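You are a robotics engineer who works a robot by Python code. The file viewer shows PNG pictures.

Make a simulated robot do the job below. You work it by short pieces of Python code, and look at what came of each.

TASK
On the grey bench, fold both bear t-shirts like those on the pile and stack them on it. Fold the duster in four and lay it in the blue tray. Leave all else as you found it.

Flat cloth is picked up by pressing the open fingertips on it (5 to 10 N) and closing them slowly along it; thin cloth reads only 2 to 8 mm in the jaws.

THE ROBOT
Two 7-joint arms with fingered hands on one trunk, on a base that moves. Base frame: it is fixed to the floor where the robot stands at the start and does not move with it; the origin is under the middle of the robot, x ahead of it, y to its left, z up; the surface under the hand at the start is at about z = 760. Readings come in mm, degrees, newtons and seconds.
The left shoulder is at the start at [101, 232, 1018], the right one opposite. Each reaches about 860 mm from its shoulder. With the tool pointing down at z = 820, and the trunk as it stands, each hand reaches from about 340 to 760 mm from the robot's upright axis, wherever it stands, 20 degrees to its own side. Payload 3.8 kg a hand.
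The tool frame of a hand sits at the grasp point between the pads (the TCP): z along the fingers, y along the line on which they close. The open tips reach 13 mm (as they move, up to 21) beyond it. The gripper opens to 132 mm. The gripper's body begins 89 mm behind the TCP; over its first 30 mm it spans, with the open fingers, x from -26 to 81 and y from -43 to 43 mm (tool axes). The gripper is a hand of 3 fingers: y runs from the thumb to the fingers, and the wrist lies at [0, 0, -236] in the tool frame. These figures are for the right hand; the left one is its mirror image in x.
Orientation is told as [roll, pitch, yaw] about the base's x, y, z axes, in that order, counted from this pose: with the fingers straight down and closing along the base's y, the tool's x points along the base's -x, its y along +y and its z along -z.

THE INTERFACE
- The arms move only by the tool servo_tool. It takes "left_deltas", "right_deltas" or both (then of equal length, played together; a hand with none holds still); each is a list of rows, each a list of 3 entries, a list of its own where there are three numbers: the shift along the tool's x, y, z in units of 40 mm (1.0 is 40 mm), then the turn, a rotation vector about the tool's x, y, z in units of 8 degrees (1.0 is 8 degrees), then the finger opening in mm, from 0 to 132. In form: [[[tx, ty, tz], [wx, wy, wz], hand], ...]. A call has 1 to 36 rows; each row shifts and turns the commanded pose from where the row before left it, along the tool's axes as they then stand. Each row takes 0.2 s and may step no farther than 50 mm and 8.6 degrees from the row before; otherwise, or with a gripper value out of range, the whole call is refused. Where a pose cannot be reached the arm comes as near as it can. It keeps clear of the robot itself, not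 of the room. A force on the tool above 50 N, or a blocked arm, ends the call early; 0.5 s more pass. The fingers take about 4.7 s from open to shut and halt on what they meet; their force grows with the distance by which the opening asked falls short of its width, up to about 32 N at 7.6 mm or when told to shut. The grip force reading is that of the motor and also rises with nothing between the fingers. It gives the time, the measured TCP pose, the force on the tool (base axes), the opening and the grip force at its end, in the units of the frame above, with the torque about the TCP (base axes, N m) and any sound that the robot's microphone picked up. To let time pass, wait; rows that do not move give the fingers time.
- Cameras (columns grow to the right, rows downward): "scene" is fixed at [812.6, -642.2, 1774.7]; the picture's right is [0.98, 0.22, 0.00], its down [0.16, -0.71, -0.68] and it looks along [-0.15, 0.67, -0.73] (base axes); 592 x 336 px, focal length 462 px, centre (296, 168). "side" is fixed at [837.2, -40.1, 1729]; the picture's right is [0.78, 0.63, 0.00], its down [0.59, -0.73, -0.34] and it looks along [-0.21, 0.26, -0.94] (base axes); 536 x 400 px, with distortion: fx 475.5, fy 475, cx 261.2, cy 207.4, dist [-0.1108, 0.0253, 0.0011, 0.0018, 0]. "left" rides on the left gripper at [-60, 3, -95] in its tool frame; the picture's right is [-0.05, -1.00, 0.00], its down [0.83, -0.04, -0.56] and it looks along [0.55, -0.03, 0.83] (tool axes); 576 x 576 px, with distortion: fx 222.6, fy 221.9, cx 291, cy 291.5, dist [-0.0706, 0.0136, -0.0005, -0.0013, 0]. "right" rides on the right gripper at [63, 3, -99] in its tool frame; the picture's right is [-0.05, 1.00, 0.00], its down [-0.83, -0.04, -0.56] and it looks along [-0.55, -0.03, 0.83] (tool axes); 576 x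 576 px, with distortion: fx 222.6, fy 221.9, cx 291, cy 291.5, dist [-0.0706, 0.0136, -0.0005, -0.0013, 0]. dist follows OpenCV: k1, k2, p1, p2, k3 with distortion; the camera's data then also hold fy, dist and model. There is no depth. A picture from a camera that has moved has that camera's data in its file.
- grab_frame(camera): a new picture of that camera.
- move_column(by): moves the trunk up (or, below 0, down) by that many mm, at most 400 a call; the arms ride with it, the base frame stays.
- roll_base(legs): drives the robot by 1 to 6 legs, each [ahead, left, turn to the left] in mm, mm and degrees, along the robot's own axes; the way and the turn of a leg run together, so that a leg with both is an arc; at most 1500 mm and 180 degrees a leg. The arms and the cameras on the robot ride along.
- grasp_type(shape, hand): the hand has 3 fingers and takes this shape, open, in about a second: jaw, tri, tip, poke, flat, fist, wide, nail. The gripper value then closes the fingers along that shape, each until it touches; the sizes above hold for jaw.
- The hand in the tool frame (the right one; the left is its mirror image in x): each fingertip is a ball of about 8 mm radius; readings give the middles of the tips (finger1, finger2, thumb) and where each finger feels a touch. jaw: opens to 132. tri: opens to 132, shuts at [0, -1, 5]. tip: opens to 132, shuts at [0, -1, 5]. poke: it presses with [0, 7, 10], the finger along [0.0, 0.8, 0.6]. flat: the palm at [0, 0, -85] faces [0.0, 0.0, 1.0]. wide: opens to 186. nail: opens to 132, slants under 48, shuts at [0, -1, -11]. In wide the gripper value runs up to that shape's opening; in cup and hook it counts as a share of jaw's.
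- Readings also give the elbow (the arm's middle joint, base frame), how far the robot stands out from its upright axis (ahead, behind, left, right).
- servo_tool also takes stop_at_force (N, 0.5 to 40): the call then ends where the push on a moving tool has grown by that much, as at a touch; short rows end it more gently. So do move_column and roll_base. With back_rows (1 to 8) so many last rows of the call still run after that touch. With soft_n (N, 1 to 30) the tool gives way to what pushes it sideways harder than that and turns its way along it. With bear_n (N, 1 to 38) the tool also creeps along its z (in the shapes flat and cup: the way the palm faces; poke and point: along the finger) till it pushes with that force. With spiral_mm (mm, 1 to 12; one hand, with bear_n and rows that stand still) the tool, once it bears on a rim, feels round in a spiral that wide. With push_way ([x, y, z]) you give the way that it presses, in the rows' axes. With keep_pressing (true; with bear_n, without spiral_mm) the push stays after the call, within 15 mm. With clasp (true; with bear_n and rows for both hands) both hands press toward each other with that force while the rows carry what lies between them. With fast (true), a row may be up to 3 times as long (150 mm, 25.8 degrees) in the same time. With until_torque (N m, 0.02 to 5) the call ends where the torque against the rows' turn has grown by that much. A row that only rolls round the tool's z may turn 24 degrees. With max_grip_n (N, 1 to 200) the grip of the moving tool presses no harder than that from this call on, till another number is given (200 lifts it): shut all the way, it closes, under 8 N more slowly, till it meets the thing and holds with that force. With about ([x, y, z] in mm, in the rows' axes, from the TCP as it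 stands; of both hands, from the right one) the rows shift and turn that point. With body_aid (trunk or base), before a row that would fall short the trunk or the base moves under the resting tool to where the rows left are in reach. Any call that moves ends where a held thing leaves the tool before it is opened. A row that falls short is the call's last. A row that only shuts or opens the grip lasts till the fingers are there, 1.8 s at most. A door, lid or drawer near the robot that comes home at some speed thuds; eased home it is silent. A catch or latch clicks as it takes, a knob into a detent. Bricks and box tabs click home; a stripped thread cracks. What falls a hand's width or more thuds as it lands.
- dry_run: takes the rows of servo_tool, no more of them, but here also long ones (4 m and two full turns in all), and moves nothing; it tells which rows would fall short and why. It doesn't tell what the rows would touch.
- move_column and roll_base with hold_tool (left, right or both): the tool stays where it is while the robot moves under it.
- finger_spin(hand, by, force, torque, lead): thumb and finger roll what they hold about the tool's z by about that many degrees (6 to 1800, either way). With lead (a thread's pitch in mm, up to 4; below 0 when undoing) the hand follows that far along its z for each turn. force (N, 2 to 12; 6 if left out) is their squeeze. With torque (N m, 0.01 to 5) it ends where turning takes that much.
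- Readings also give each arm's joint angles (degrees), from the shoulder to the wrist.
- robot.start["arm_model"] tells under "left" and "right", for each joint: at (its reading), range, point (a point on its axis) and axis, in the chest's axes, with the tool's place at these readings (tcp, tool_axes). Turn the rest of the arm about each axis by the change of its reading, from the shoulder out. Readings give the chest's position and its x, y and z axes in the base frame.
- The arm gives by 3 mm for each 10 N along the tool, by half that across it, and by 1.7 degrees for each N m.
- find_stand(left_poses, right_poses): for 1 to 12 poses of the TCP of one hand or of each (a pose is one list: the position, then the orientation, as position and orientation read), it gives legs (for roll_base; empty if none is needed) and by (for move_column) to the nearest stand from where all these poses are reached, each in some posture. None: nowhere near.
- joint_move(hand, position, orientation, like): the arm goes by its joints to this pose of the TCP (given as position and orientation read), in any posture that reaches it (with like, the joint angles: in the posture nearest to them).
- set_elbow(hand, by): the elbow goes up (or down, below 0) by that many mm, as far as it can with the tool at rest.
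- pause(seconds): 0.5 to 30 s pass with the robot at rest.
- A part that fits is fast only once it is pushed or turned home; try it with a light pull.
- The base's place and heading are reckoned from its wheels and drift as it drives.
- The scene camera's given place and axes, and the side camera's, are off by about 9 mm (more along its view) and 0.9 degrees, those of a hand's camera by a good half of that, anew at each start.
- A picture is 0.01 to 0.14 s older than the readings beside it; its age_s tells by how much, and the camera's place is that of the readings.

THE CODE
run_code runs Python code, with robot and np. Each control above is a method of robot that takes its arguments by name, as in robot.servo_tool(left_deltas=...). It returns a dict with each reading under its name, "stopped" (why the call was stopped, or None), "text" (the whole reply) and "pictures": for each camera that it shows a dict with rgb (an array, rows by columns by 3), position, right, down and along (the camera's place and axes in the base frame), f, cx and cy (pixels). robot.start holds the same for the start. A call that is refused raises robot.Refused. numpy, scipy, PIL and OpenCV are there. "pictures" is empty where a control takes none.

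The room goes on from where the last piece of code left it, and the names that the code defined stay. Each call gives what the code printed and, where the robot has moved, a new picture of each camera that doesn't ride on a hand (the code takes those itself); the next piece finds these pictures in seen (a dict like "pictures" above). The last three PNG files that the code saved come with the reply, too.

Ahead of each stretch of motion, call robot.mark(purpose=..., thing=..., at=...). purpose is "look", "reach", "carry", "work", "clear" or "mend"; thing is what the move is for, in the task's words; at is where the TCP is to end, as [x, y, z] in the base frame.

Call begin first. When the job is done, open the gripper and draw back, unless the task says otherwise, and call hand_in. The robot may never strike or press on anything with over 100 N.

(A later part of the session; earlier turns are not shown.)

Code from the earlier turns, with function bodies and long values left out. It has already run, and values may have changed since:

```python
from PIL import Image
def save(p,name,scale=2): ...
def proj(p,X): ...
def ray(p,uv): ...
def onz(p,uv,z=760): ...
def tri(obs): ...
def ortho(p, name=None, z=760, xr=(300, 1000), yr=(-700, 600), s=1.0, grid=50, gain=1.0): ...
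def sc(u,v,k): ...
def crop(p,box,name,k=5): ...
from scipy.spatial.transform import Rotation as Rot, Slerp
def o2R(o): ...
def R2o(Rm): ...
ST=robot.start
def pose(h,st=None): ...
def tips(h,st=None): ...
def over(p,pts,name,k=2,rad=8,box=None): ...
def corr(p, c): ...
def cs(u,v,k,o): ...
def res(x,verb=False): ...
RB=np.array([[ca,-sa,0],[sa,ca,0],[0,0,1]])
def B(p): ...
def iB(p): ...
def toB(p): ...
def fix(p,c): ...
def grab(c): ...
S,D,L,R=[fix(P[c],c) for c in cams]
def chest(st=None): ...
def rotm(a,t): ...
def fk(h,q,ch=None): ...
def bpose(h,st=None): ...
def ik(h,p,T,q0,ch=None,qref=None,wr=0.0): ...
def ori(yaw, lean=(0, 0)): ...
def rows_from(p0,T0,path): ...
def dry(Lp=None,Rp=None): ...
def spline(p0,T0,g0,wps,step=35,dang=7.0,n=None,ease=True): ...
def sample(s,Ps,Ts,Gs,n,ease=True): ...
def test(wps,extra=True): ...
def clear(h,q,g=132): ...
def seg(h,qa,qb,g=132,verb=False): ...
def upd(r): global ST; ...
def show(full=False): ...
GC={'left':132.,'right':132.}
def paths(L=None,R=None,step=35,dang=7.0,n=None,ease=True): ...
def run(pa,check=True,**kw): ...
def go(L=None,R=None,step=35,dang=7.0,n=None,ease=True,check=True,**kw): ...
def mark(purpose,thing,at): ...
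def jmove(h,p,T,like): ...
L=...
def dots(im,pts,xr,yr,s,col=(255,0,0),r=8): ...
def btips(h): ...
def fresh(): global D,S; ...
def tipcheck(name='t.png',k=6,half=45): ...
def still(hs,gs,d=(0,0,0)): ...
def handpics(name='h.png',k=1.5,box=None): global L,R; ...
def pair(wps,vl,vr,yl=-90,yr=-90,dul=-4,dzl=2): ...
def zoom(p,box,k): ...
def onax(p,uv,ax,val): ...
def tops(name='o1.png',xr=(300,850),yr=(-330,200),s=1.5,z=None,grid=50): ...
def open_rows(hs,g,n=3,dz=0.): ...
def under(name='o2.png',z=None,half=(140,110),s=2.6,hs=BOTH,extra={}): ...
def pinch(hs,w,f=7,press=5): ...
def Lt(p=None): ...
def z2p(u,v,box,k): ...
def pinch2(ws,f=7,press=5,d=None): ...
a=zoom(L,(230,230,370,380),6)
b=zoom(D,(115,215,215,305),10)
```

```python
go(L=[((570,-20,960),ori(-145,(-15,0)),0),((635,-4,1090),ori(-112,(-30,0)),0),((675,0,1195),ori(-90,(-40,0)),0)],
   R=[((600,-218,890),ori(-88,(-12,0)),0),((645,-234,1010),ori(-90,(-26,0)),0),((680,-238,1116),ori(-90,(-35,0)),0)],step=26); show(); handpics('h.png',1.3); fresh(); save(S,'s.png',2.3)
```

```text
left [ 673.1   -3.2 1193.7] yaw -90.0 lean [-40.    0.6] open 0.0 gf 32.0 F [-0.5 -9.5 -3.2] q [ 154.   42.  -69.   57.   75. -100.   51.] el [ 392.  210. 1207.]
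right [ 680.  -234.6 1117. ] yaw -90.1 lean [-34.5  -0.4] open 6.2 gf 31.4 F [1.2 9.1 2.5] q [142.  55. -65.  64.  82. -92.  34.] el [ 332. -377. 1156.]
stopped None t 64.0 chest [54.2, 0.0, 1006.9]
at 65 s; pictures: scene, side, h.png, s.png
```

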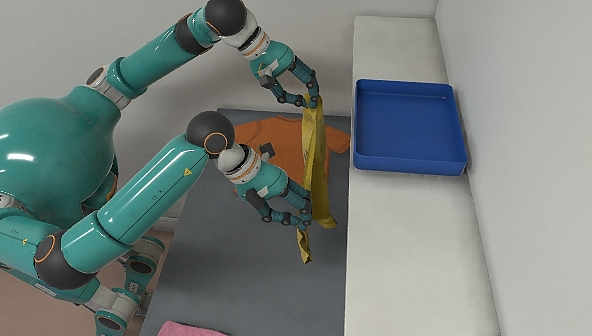

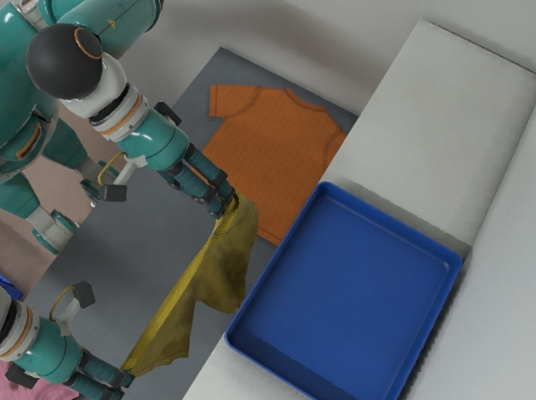

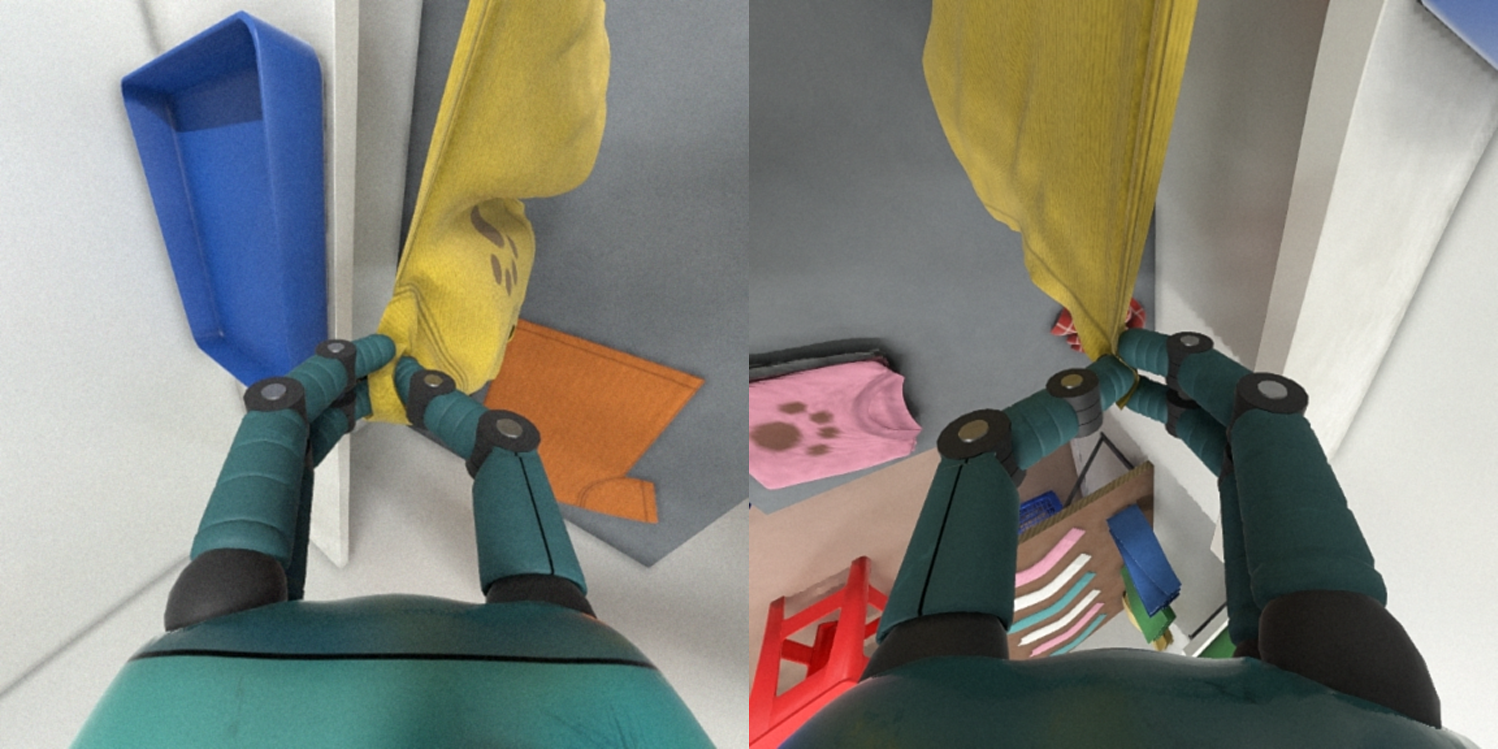

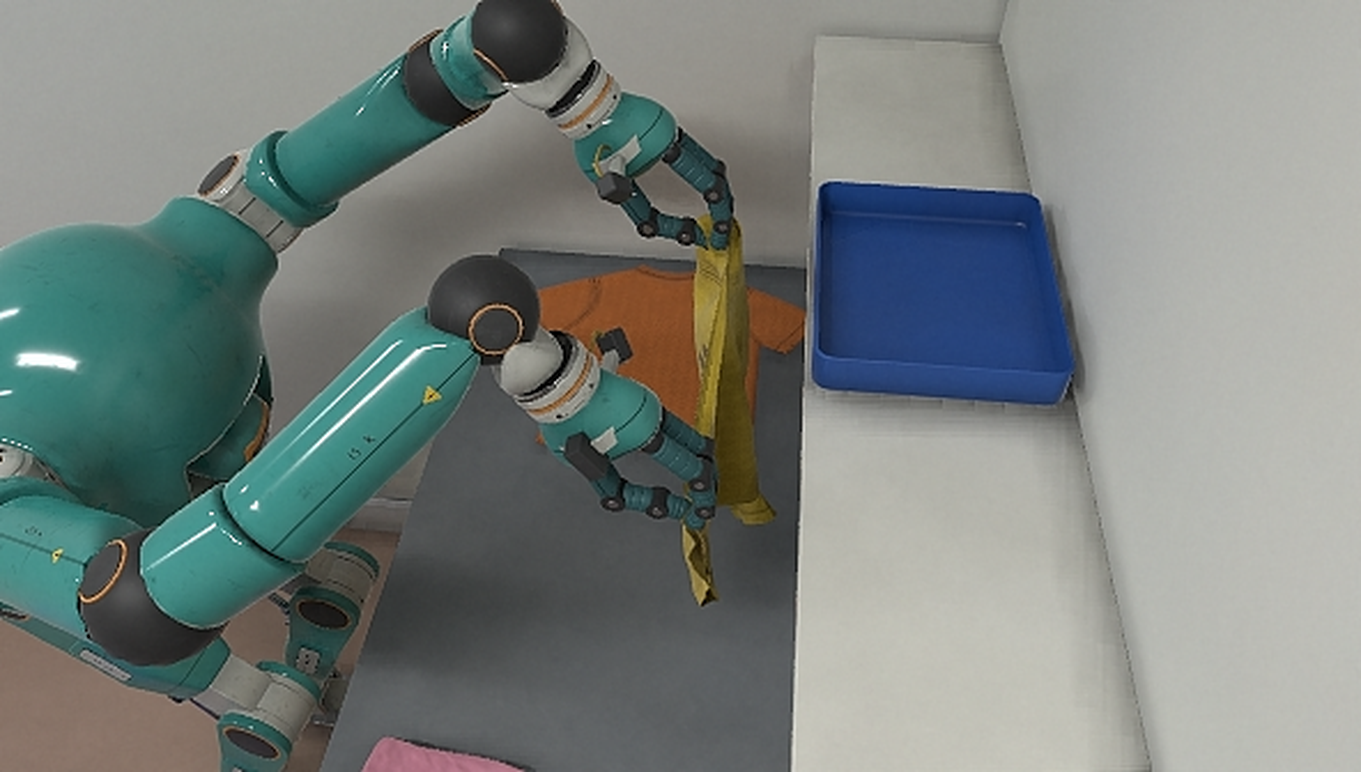

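```python
a=zoom(S,(280,85,350,275),5); b=zoom(D,(110,185,280,375),5)
Image.fromarray(np.clip(np.hstack([a,b])*1.35,0,255).astype(np.uint8)).save('z1.png')
```

```text
at 65 s; pictures: z1.png
```

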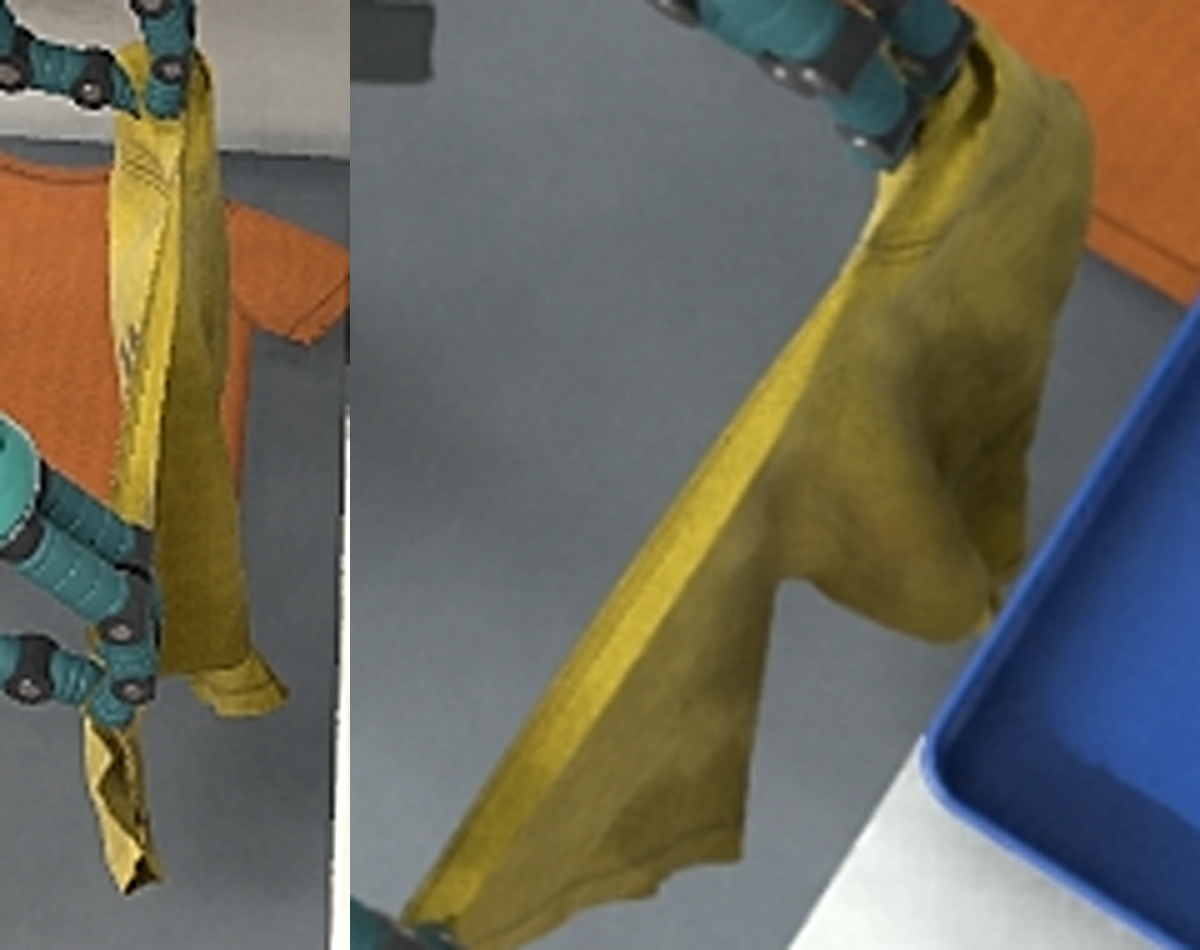

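```python
zs=lambda u,v:z2p(u,v,(280,85),5); zd=lambda u,v:z2p(u-350,v,(110,185),5)
print('near armpit',tri([(S,zs(168,200)),(D,zd(868,245))]), tri([(S,zs(168,200)),(Lt(),sc(400,283,1.3))]))
print('far hem corner',tri([(S,zs(160,882)),(D,zd(742,860))]))
print('flute low',tri([(S,zs(245,650)),(D,zd(985,635))]))
print('sleeve',[onax(S,zs(288,692),2,z).round(0) for z in (765,790,810)],[onax(S,zs(220,716),2,z).round(0) for z in (765,790,810)])
print('paw',[onax(Lt(),sc(487,225,1.3),0,u).round(0) for u in (660,675)])
print(btips('left'),btips('right'))
```

```text
near armpit (array([ 684.13696549,  -18.66486292, 1148.8804815 ]), [array([-0.4, -0.2]), array([0.4, 0.4])]) (array([ 688.97550232,  -30.31337538, 1164.64905943]), [array([ 1.8, -2.1]), array([ 8. , -4.8])])
far hem corner (array([ 701.18170316, -172.7481067 ,  886.64238902]), [array([0.6, 0.2]), array([-0.6, -0.6])])
flute low (array([733.01267229, -65.78128712, 918.28656423]), [array([1.4, 0.4]), array([-1.4, -1.3])])
sleeve [array([755.,  28., 765.]), array([755.,   9., 790.]), array([754.,  -6., 810.])] [array([720.,   9., 765.]), array([720., -10., 790.]), array([720., -24., 810.])]
paw [array([ 660.,  -55., 1158.]), array([ 675.,  -53., 1119.])]
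[[ 679.82794593  -14.84698793 1192.21114744]
 [ 679.86815124    8.94692638 1191.37566822]
 [ 670.86536033   -3.44394822 1185.30805068]] [[ 685.78966884 -222.88135485 1117.66278506]
 [ 686.33950377 -247.58290279 1118.05164386]
 [ 676.14303707 -234.79119786 1114.19750945]]
at 65 s; pictures: none, as the robot has not moved
```

```python
go(L=[((675,-4,1176),ori(-90,(-40,0)),0)],R=[((680,-236,1150),ori(-90,(-37,0)),0)],step=12); show(); fresh()
a=zoom(S,(275,85,350,275),5); b=zoom(D,(110,185,280,375),5)
Image.fromarray(np.clip(np.hstack([a,b])*1.35,0,255).astype(np.uint8)).save('z1.png'); handpics('h.png',1.2)
```

```text
left [ 675.3   -3.1 1177.5] yaw -89.6 lean [-40.   -0.1] open 0.0 gf 32.0 F [-0.3 -7.3 -0.8] q [152.  43. -69.  61.  75. -99.  54.] el [ 397.  216. 1200.]
right [ 680.1 -237.  1148.9] yaw -89.7 lean [-37.    0.1] open 6.2 gf 32.0 F [1.2 7.1 0.5] q [145.  54. -66.  61.  81. -92.  32.] el [ 327. -370. 1172.]
stopped None t 67.0 chest [54.2, 0.1, 1008.0]
at 67 s; pictures: scene, side, z1.png, h.png
```

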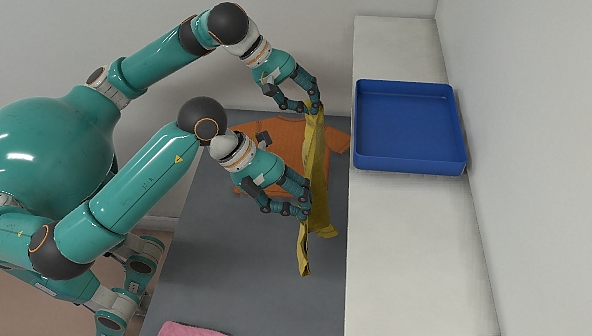

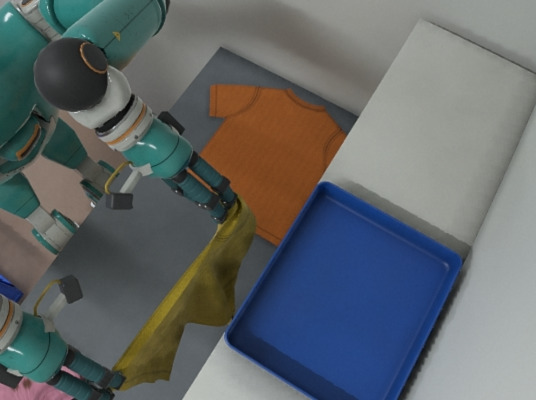

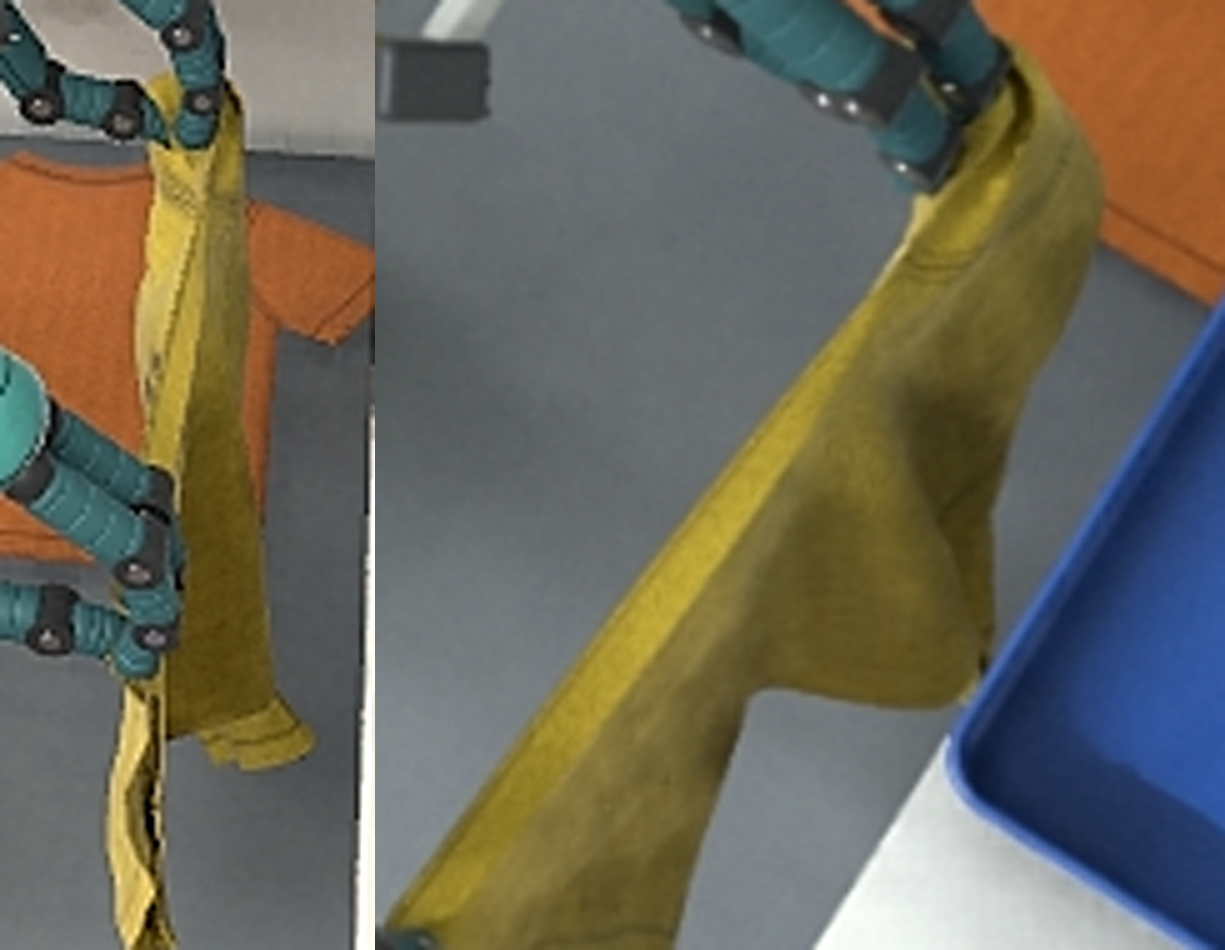

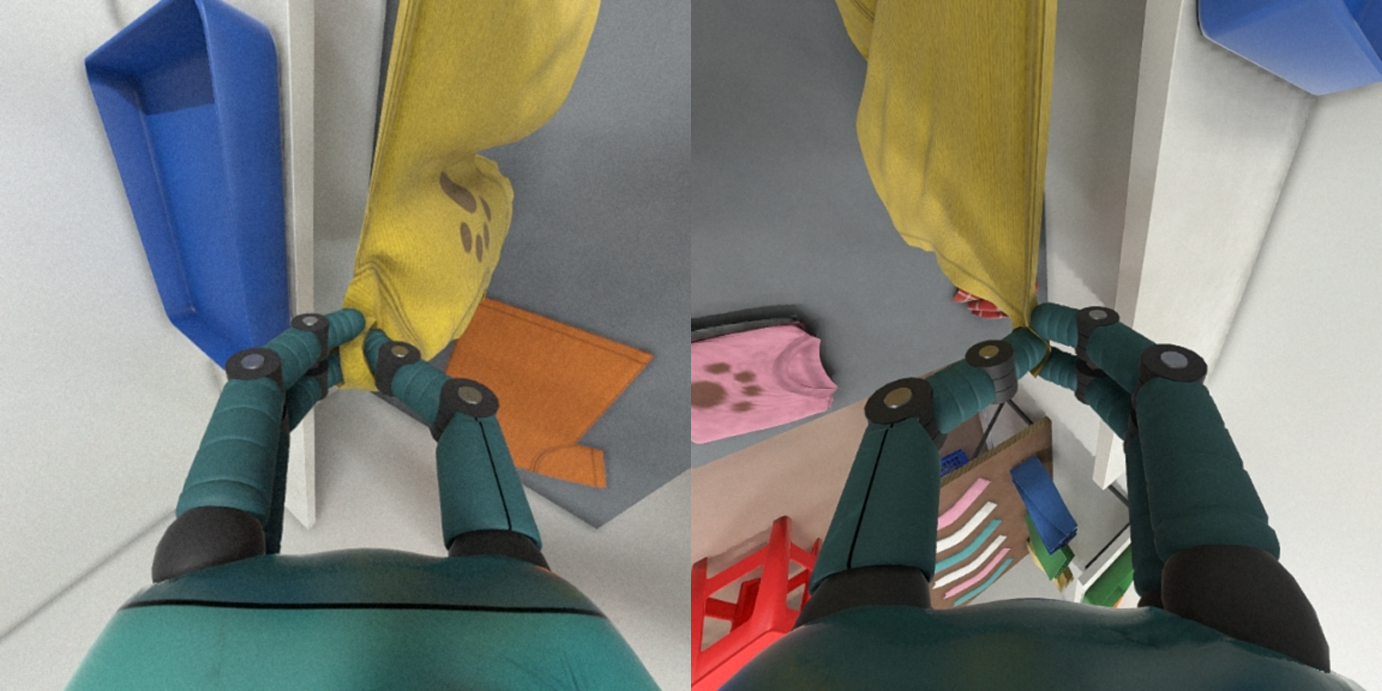

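```python
def cpose(h):
    p,T=bpose(h); F=RB.T@np.array(ST[h+'_force'])
    return (p-0.33*F if np.linalg.norm(F)>2.5 else p),T
_bpose=bpose
def paths(L=None,R=None,step=35,dang=7.0,n=None,ease=True):
    d={h:w for h,w in (('left',L),('right',R)) if w}
    if len({len(w) for w in d.values()})==1:
        segs=[];data={}
        for h,w in d.items():
            p0,T0=cpose(h);Ps=np.array([p0]+[np.array(a[0],float) for a in w]);Ts=[T0]+[a[1] for a in w];Gs=np.array([GC[h]]+[a[2] for a in w],float);data[h]=(Ps,Ts,Gs)
            segs.append([max(np.linalg.norm(Ps[i+1]-Ps[i])/step,np.degrees(Rot.from_matrix(Ts[i].T@Ts[i+1]).magnitude())/dang,1e-2) for i in range(len(w))])
        s=np.concatenate([[0],np.cumsum(np.max(segs,0))])
        n=n or int(np.ceil(s[-1]*1.08))+1
        return {h:sample(s,*data[h],n,ease) for h in d}
    if n is None: n=max(len(spline(*cpose(h),GC[h],w,step,dang)) for h,w in d.items())
    return {h:spline(*cpose(h),GC[h],w,step,dang,n,ease) for h,w in d.items()}
def run(pa,check=True,only=False,**kw):
    a={h+'_deltas':rows_from(*cpose(h),p) for h,p in pa.items()}
    if check:
        t=robot.dry_run(**a)['text']
        if 'fall short' in t:
            print('NOT RUN:',t[:700]); raise RuntimeError('short')
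    if only: print('dry ok',len(list(pa.values())[0]),'rows'); return
    r=upd(robot.servo_tool(**a,**kw))
    for h,p in pa.items(): GC[h]=p[-1][2]
    return r
mark('mend','yellow bear t-shirt',(412,-252,786))
go(L=[((675,30,1178),ori(-90,(-40,0)),0),((660,30,1140),ori(-90,(-38,0)),0),((590,-28,1055),ori(-88,(-30,0)),0),((470,-42,925),ori(-80,(-18,0)),0),((352,-56,790),ori(-65,(-5,0)),0)],
   R=[((680,-192,1148),ori(-90,(-37,0)),0),((668,-192,1108),ori(-90,(-35,0)),0),((600,-250,1020),ori(-90,(-27,0)),0),((495,-254,890),ori(-90,(-16,0)),0),((408,-254,786),ori(-90,(-5,0)),0)],step=22)
show(); handpics('h.png',1.3); fresh(); tops()
```

```text
left [353.  -52.6 788.6] yaw -64.5 lean [-5.  -0.6] open 0.0 gf 32.0 F [ 0.7 -0.7  0.2] q [124.  39. -79. 124.  90. -88. 145.] el [ 450.  218. 1047.]
right [ 410.5 -252.7  783.8] yaw -90.5 lean [-5.4 -0.1] open 5.9 gf 32.0 F [0.4 0.8 0.3] q [110.  82. -73. 130.  90. -82.  68.] el [ 247. -515. 1047.]
stopped None t 74.0 chest [54.3, 0.1, 1006.6]
at 74 s; pictures: scene, side, h.png, o1.png
```

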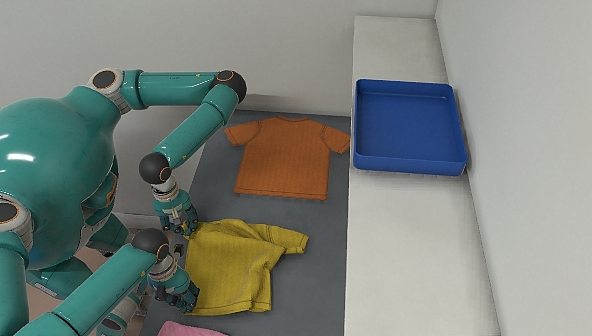

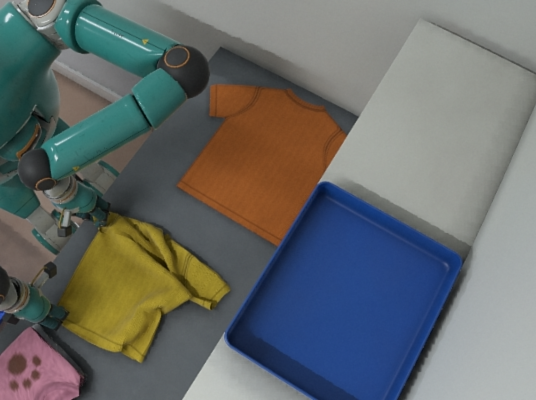

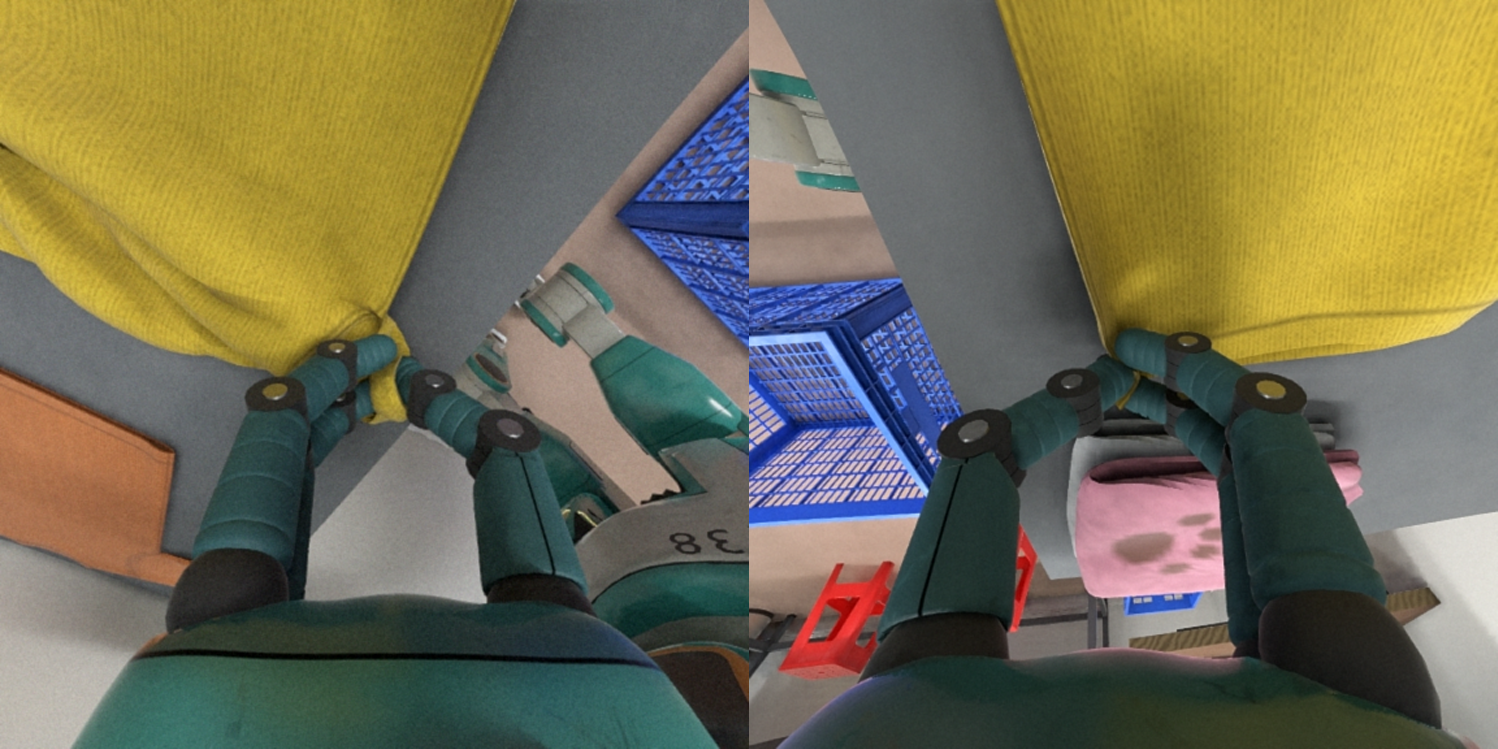

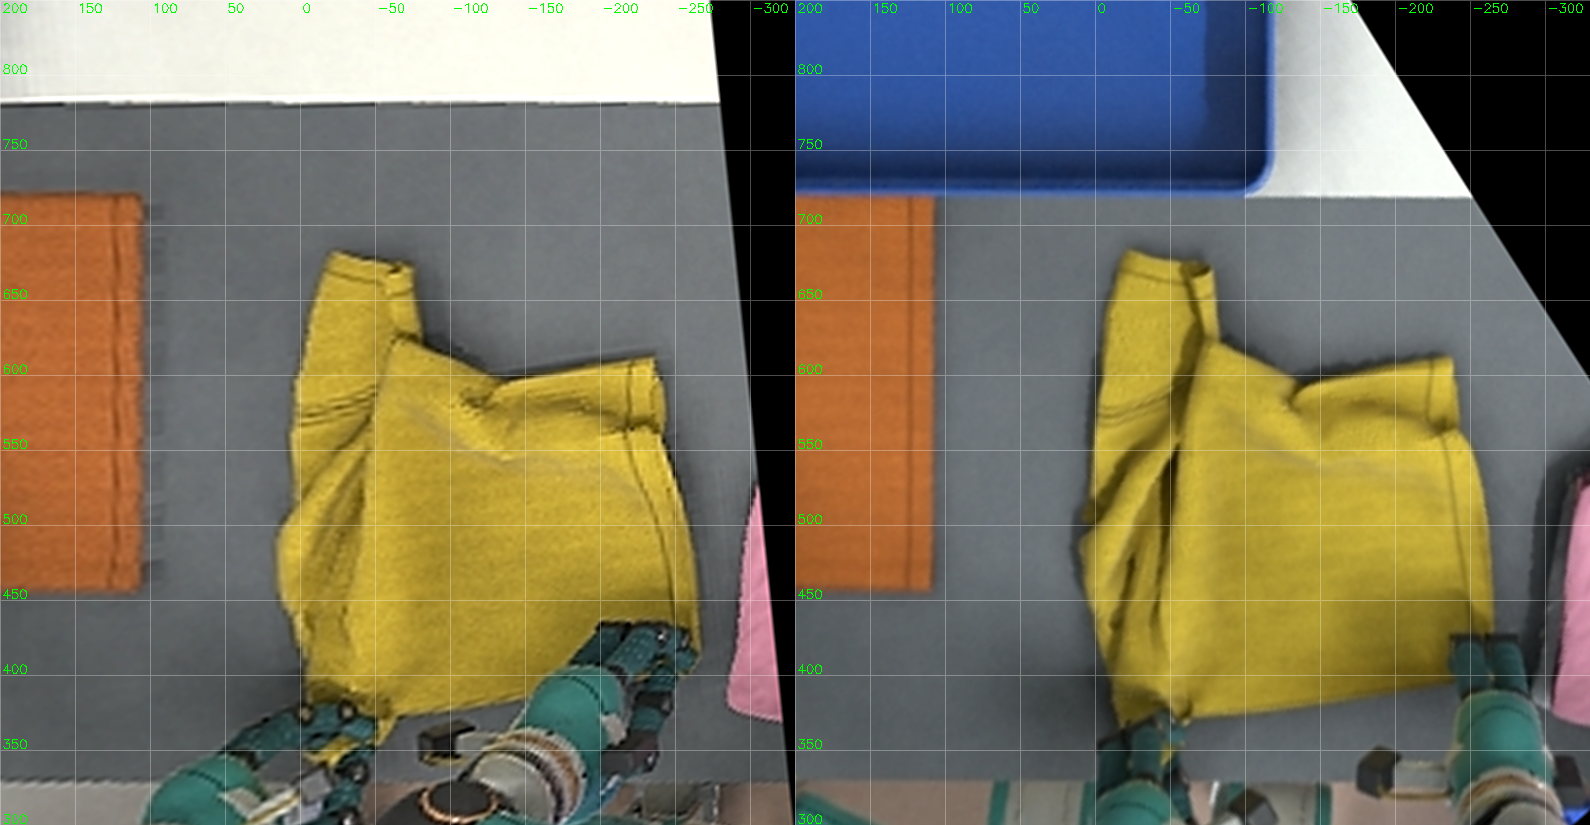

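```python
mark('mend','yellow bear t-shirt',(500,-10,900))
r=upd(robot.servo_tool(**still(['left'],[30]))); GC['left']=30
go(L=[((356,-48,835),ori(-70,(-4,0)),32),((490,-15,905),ori(-130),32)],step=32); show()
L=grab('left');fresh(); save(L,'l.png',2); tops(xr=(300,720),yr=(-300,130),s=2)
```

```text
left [490.  -15.  904.6] yaw -130.6 lean [ 0.1 -0.1] open 33.2 gf 0.2 F [-0.2 -0.2  0.3] q [ 126.   49.  -65.   99.  102. -102.   46.] el [ 443.  272. 1073.]
right [ 410.7 -253.   784. ] yaw -90.5 lean [-5.4 -0.1] open 5.9 gf 32.0 F [0.4 0.2 0.3] q [110.  82. -73. 130.  90. -82.  68.] el [ 247. -515. 1047.]
stopped None t 78.3 chest [54.2, 0.0, 1006.8]
at 78 s; pictures: scene, side, l.png, o1.png
```

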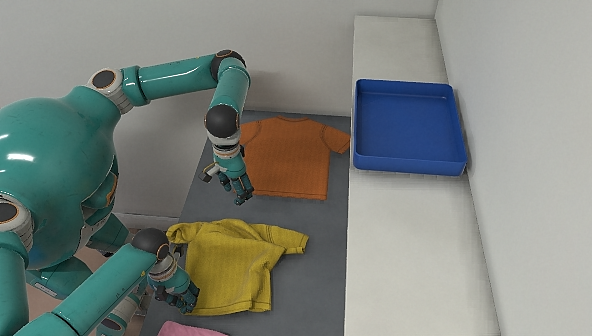

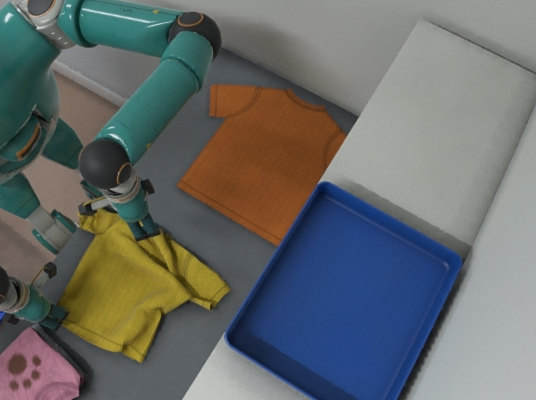

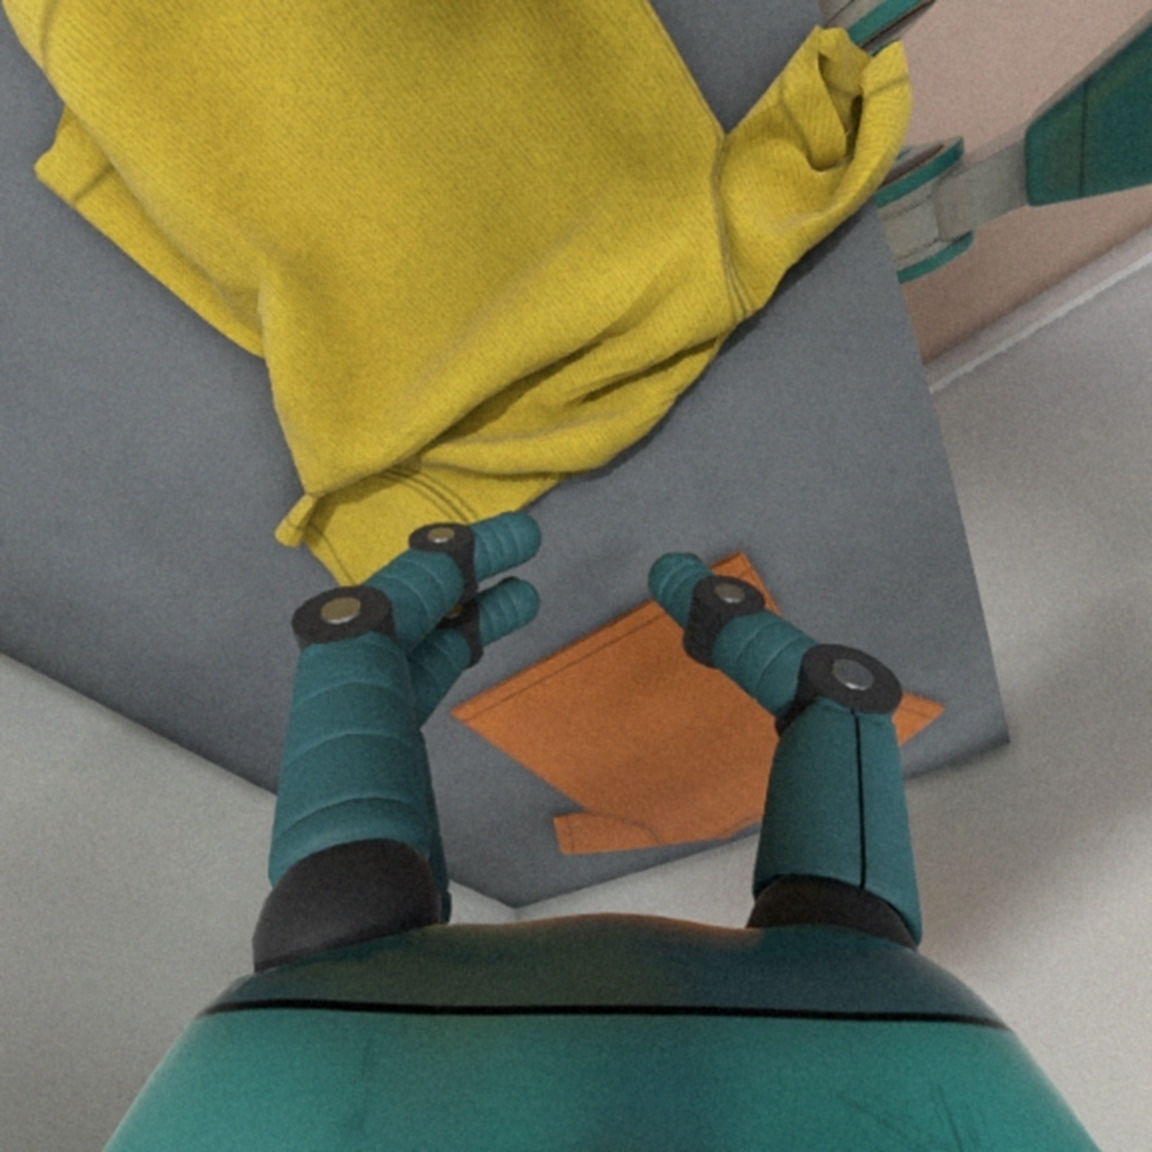

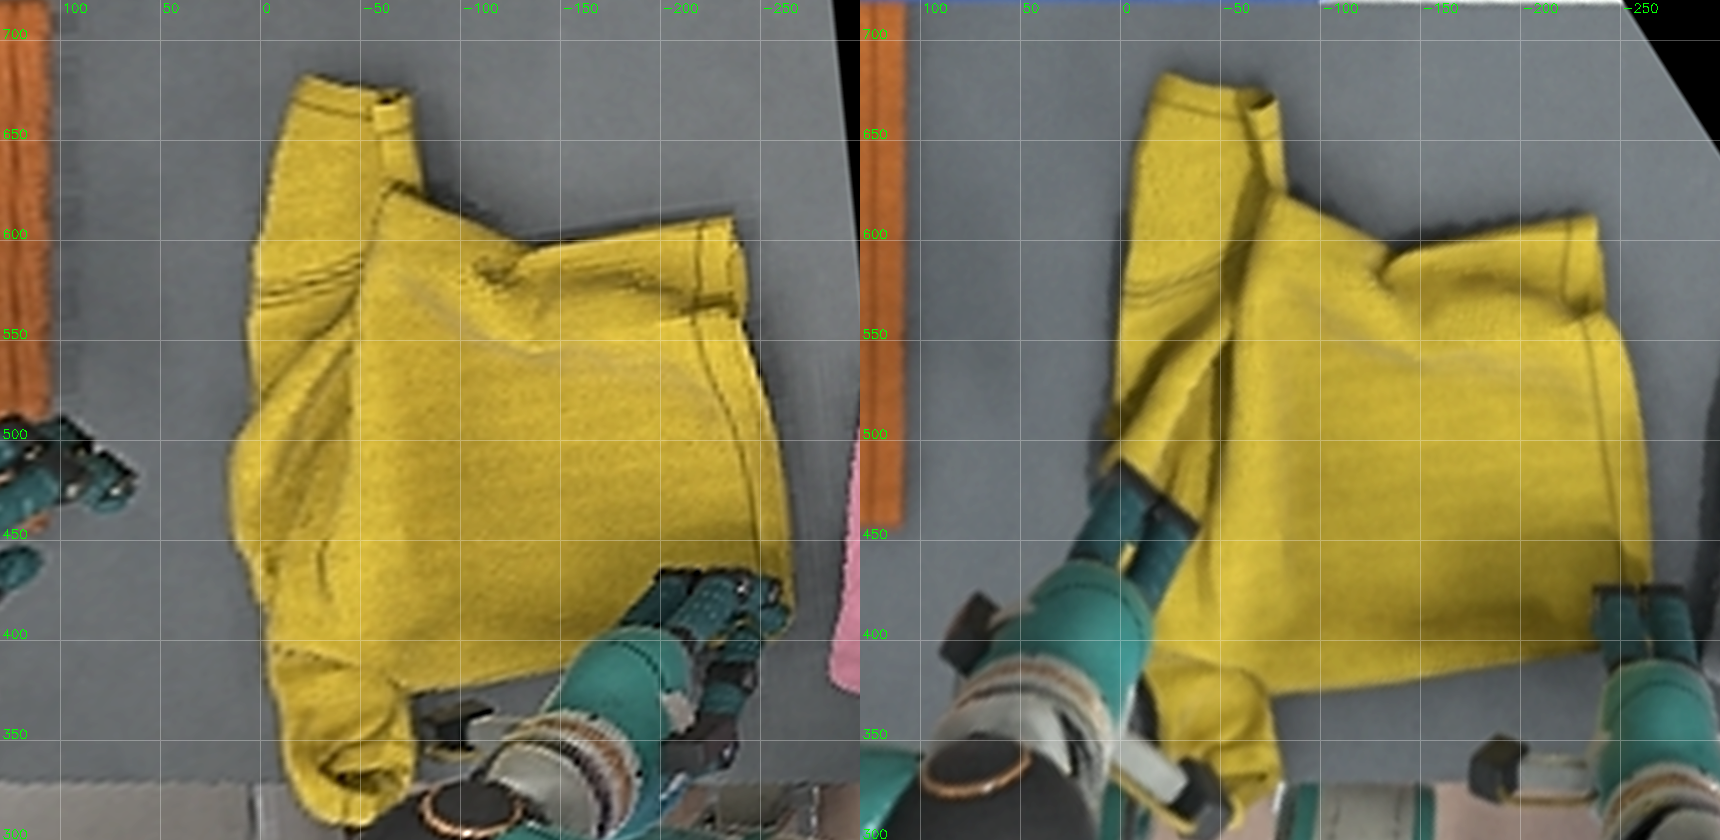

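```python
mark('mend','yellow bear t-shirt',(596,-230,780))
go(L=[((560,-150,880),ori(-100,(-3,10)),38),((594,-230,822),ori(-88,(-5,17)),38)],step=32); show()
L=grab('left');fresh(); save(L,'l.png',1.6); under(hs=['left'],half=(90,90),s=4.5)
```

```text
left [ 594.8 -230.7  823.3] yaw -87.3 lean [-5.  16.9] open 38.2 gf 0.1 F [ 0.1 -0.1  0.1] q [124.  17. -68.  50.  88. -78.  68.] el [ 429.   97. 1020.]
right [ 410.7 -252.9  784. ] yaw -90.5 lean [-5.4 -0.1] open 5.8 gf 31.8 F [0.5 0.  0.2] q [110.  81. -73. 130.  89. -82.  68.] el [ 247. -515. 1048.]
stopped None t 80.8 chest [54.2, 0.1, 1007.1]
at 81 s; pictures: scene, side, l.png, o2.png
```

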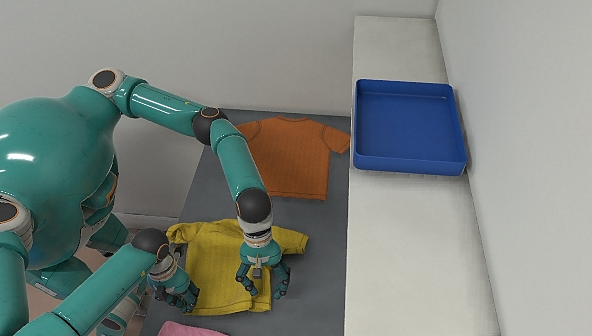

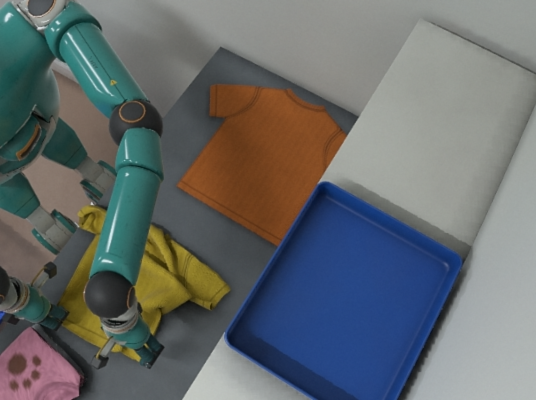

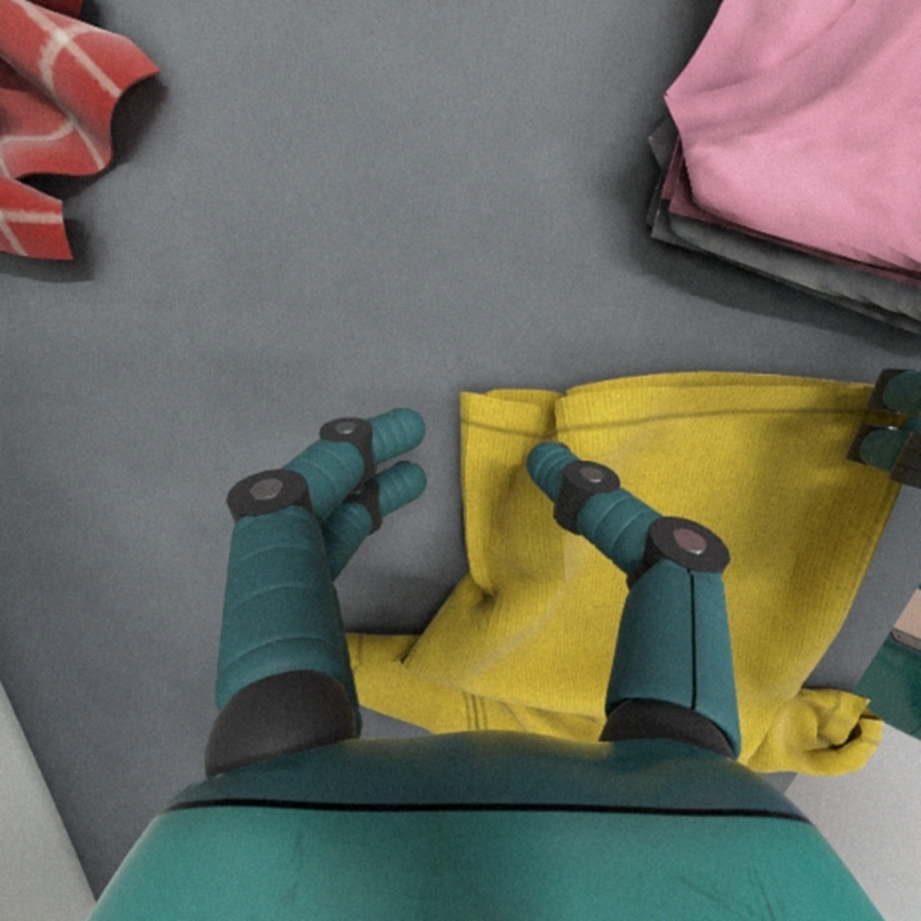

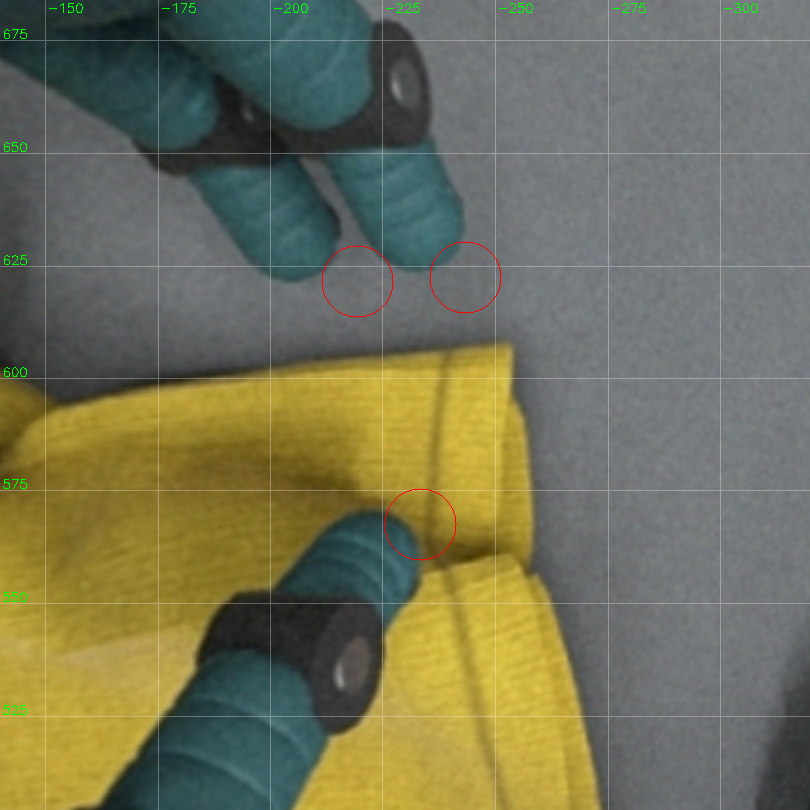

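```python
go(L=[((595,-234,783),ori(-88,(-5,17)),38)],step=18)
pinch2({'left':38},f=6); show(); L=grab('left'); save(L,'l.png',1.6)
```

```text
left [ 596.7 -235.   780.6] yaw -87.3 lean [-5.3 17. ] open 0.0 gf 32.3 F [2.7 0.1 5.3] q [121.  15. -71.  48.  87. -74.  68.] el [426.  93. 999.]
right [ 410.5 -252.9  784.1] yaw -90.5 lean [-5.4 -0.1] open 5.8 gf 32.0 F [ 0.7 -0.1  0.4] q [109.  81. -73. 130.  89. -82.  68.] el [ 247. -515. 1048.]
stopped None t 87.1 chest [53.7, 0.0, 1008.0]
at 87 s; pictures: scene, side, l.png
```

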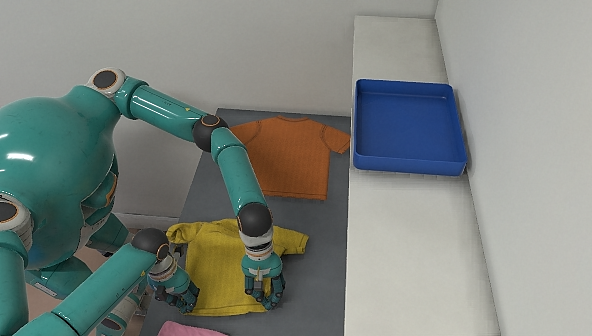

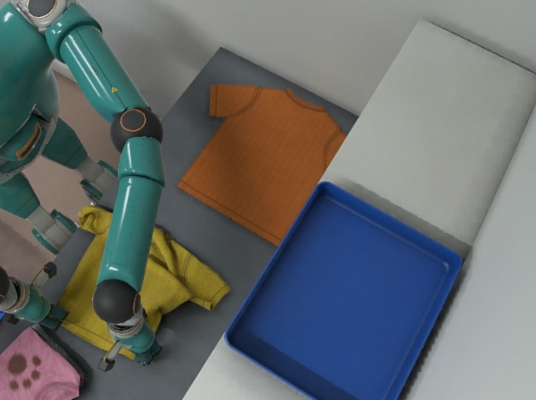

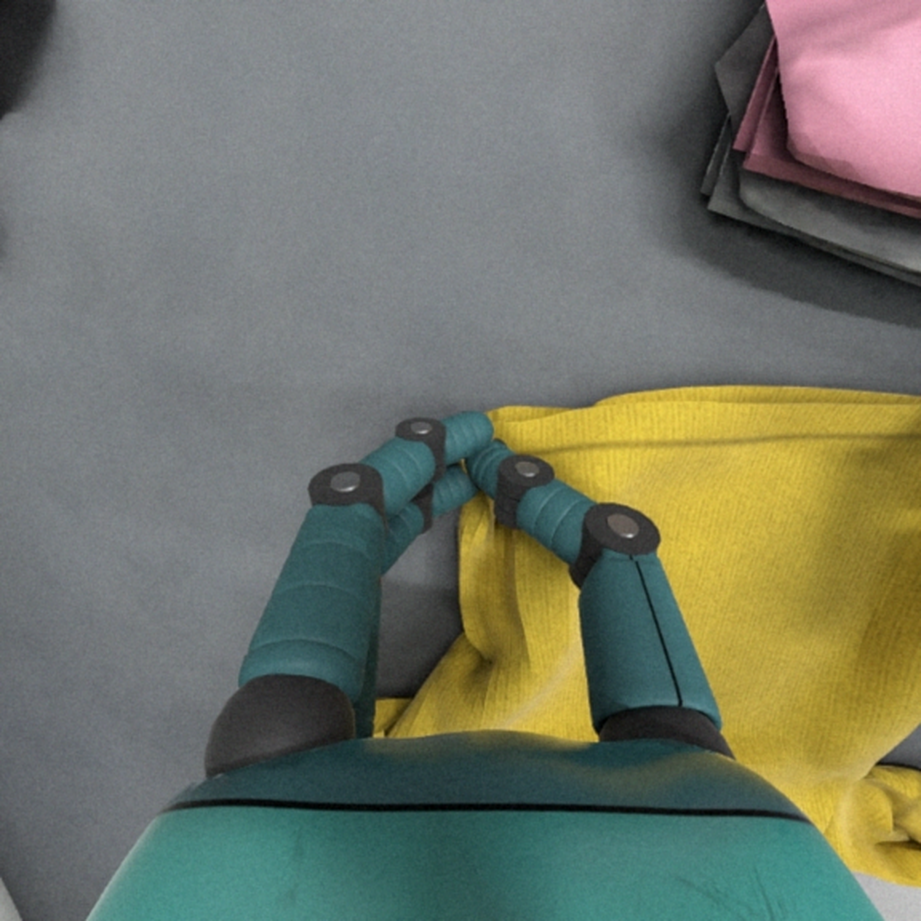

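```python
print(ST['left_fingertips'],[l for l in ST['text'].split('\n') if 'touch' in l])
go(L=[((597,-235,812),ori(-88,(-5,14)),0)],step=15); show(); L=grab('left'); save(L,'l.png',1.6);under(hs=['left'],half=(90,90),s=4.5)
```

```text
[[-11.2, 1.7, 6.0], [11.5, 5.8, 5.3], [0.1, -4.1, 4.3]] ['left_touch: [-, [16.2, 3.6, 14.3], -]']
left [ 596.2 -234.8  811.4] yaw -87.3 lean [-4.9 14.3] open 0.0 gf 14.6 F [ 0.4 -0.2 -0.1] q [125.  13. -70.  43.  88. -79.  66.] el [ 419.   78. 1019.]
right [ 410.6 -253.1  784.1] yaw -90.5 lean [-5.4 -0.1] open 5.8 gf 31.8 F [ 0.6 -0.1  0.3] q [109.  81. -73. 130.  89. -82.  68.] el [ 247. -515. 1048.]
stopped None t 88.2 chest [53.8, -0.2, 1008.0]
at 88 s; pictures: scene, side, l.png, o2.png
```

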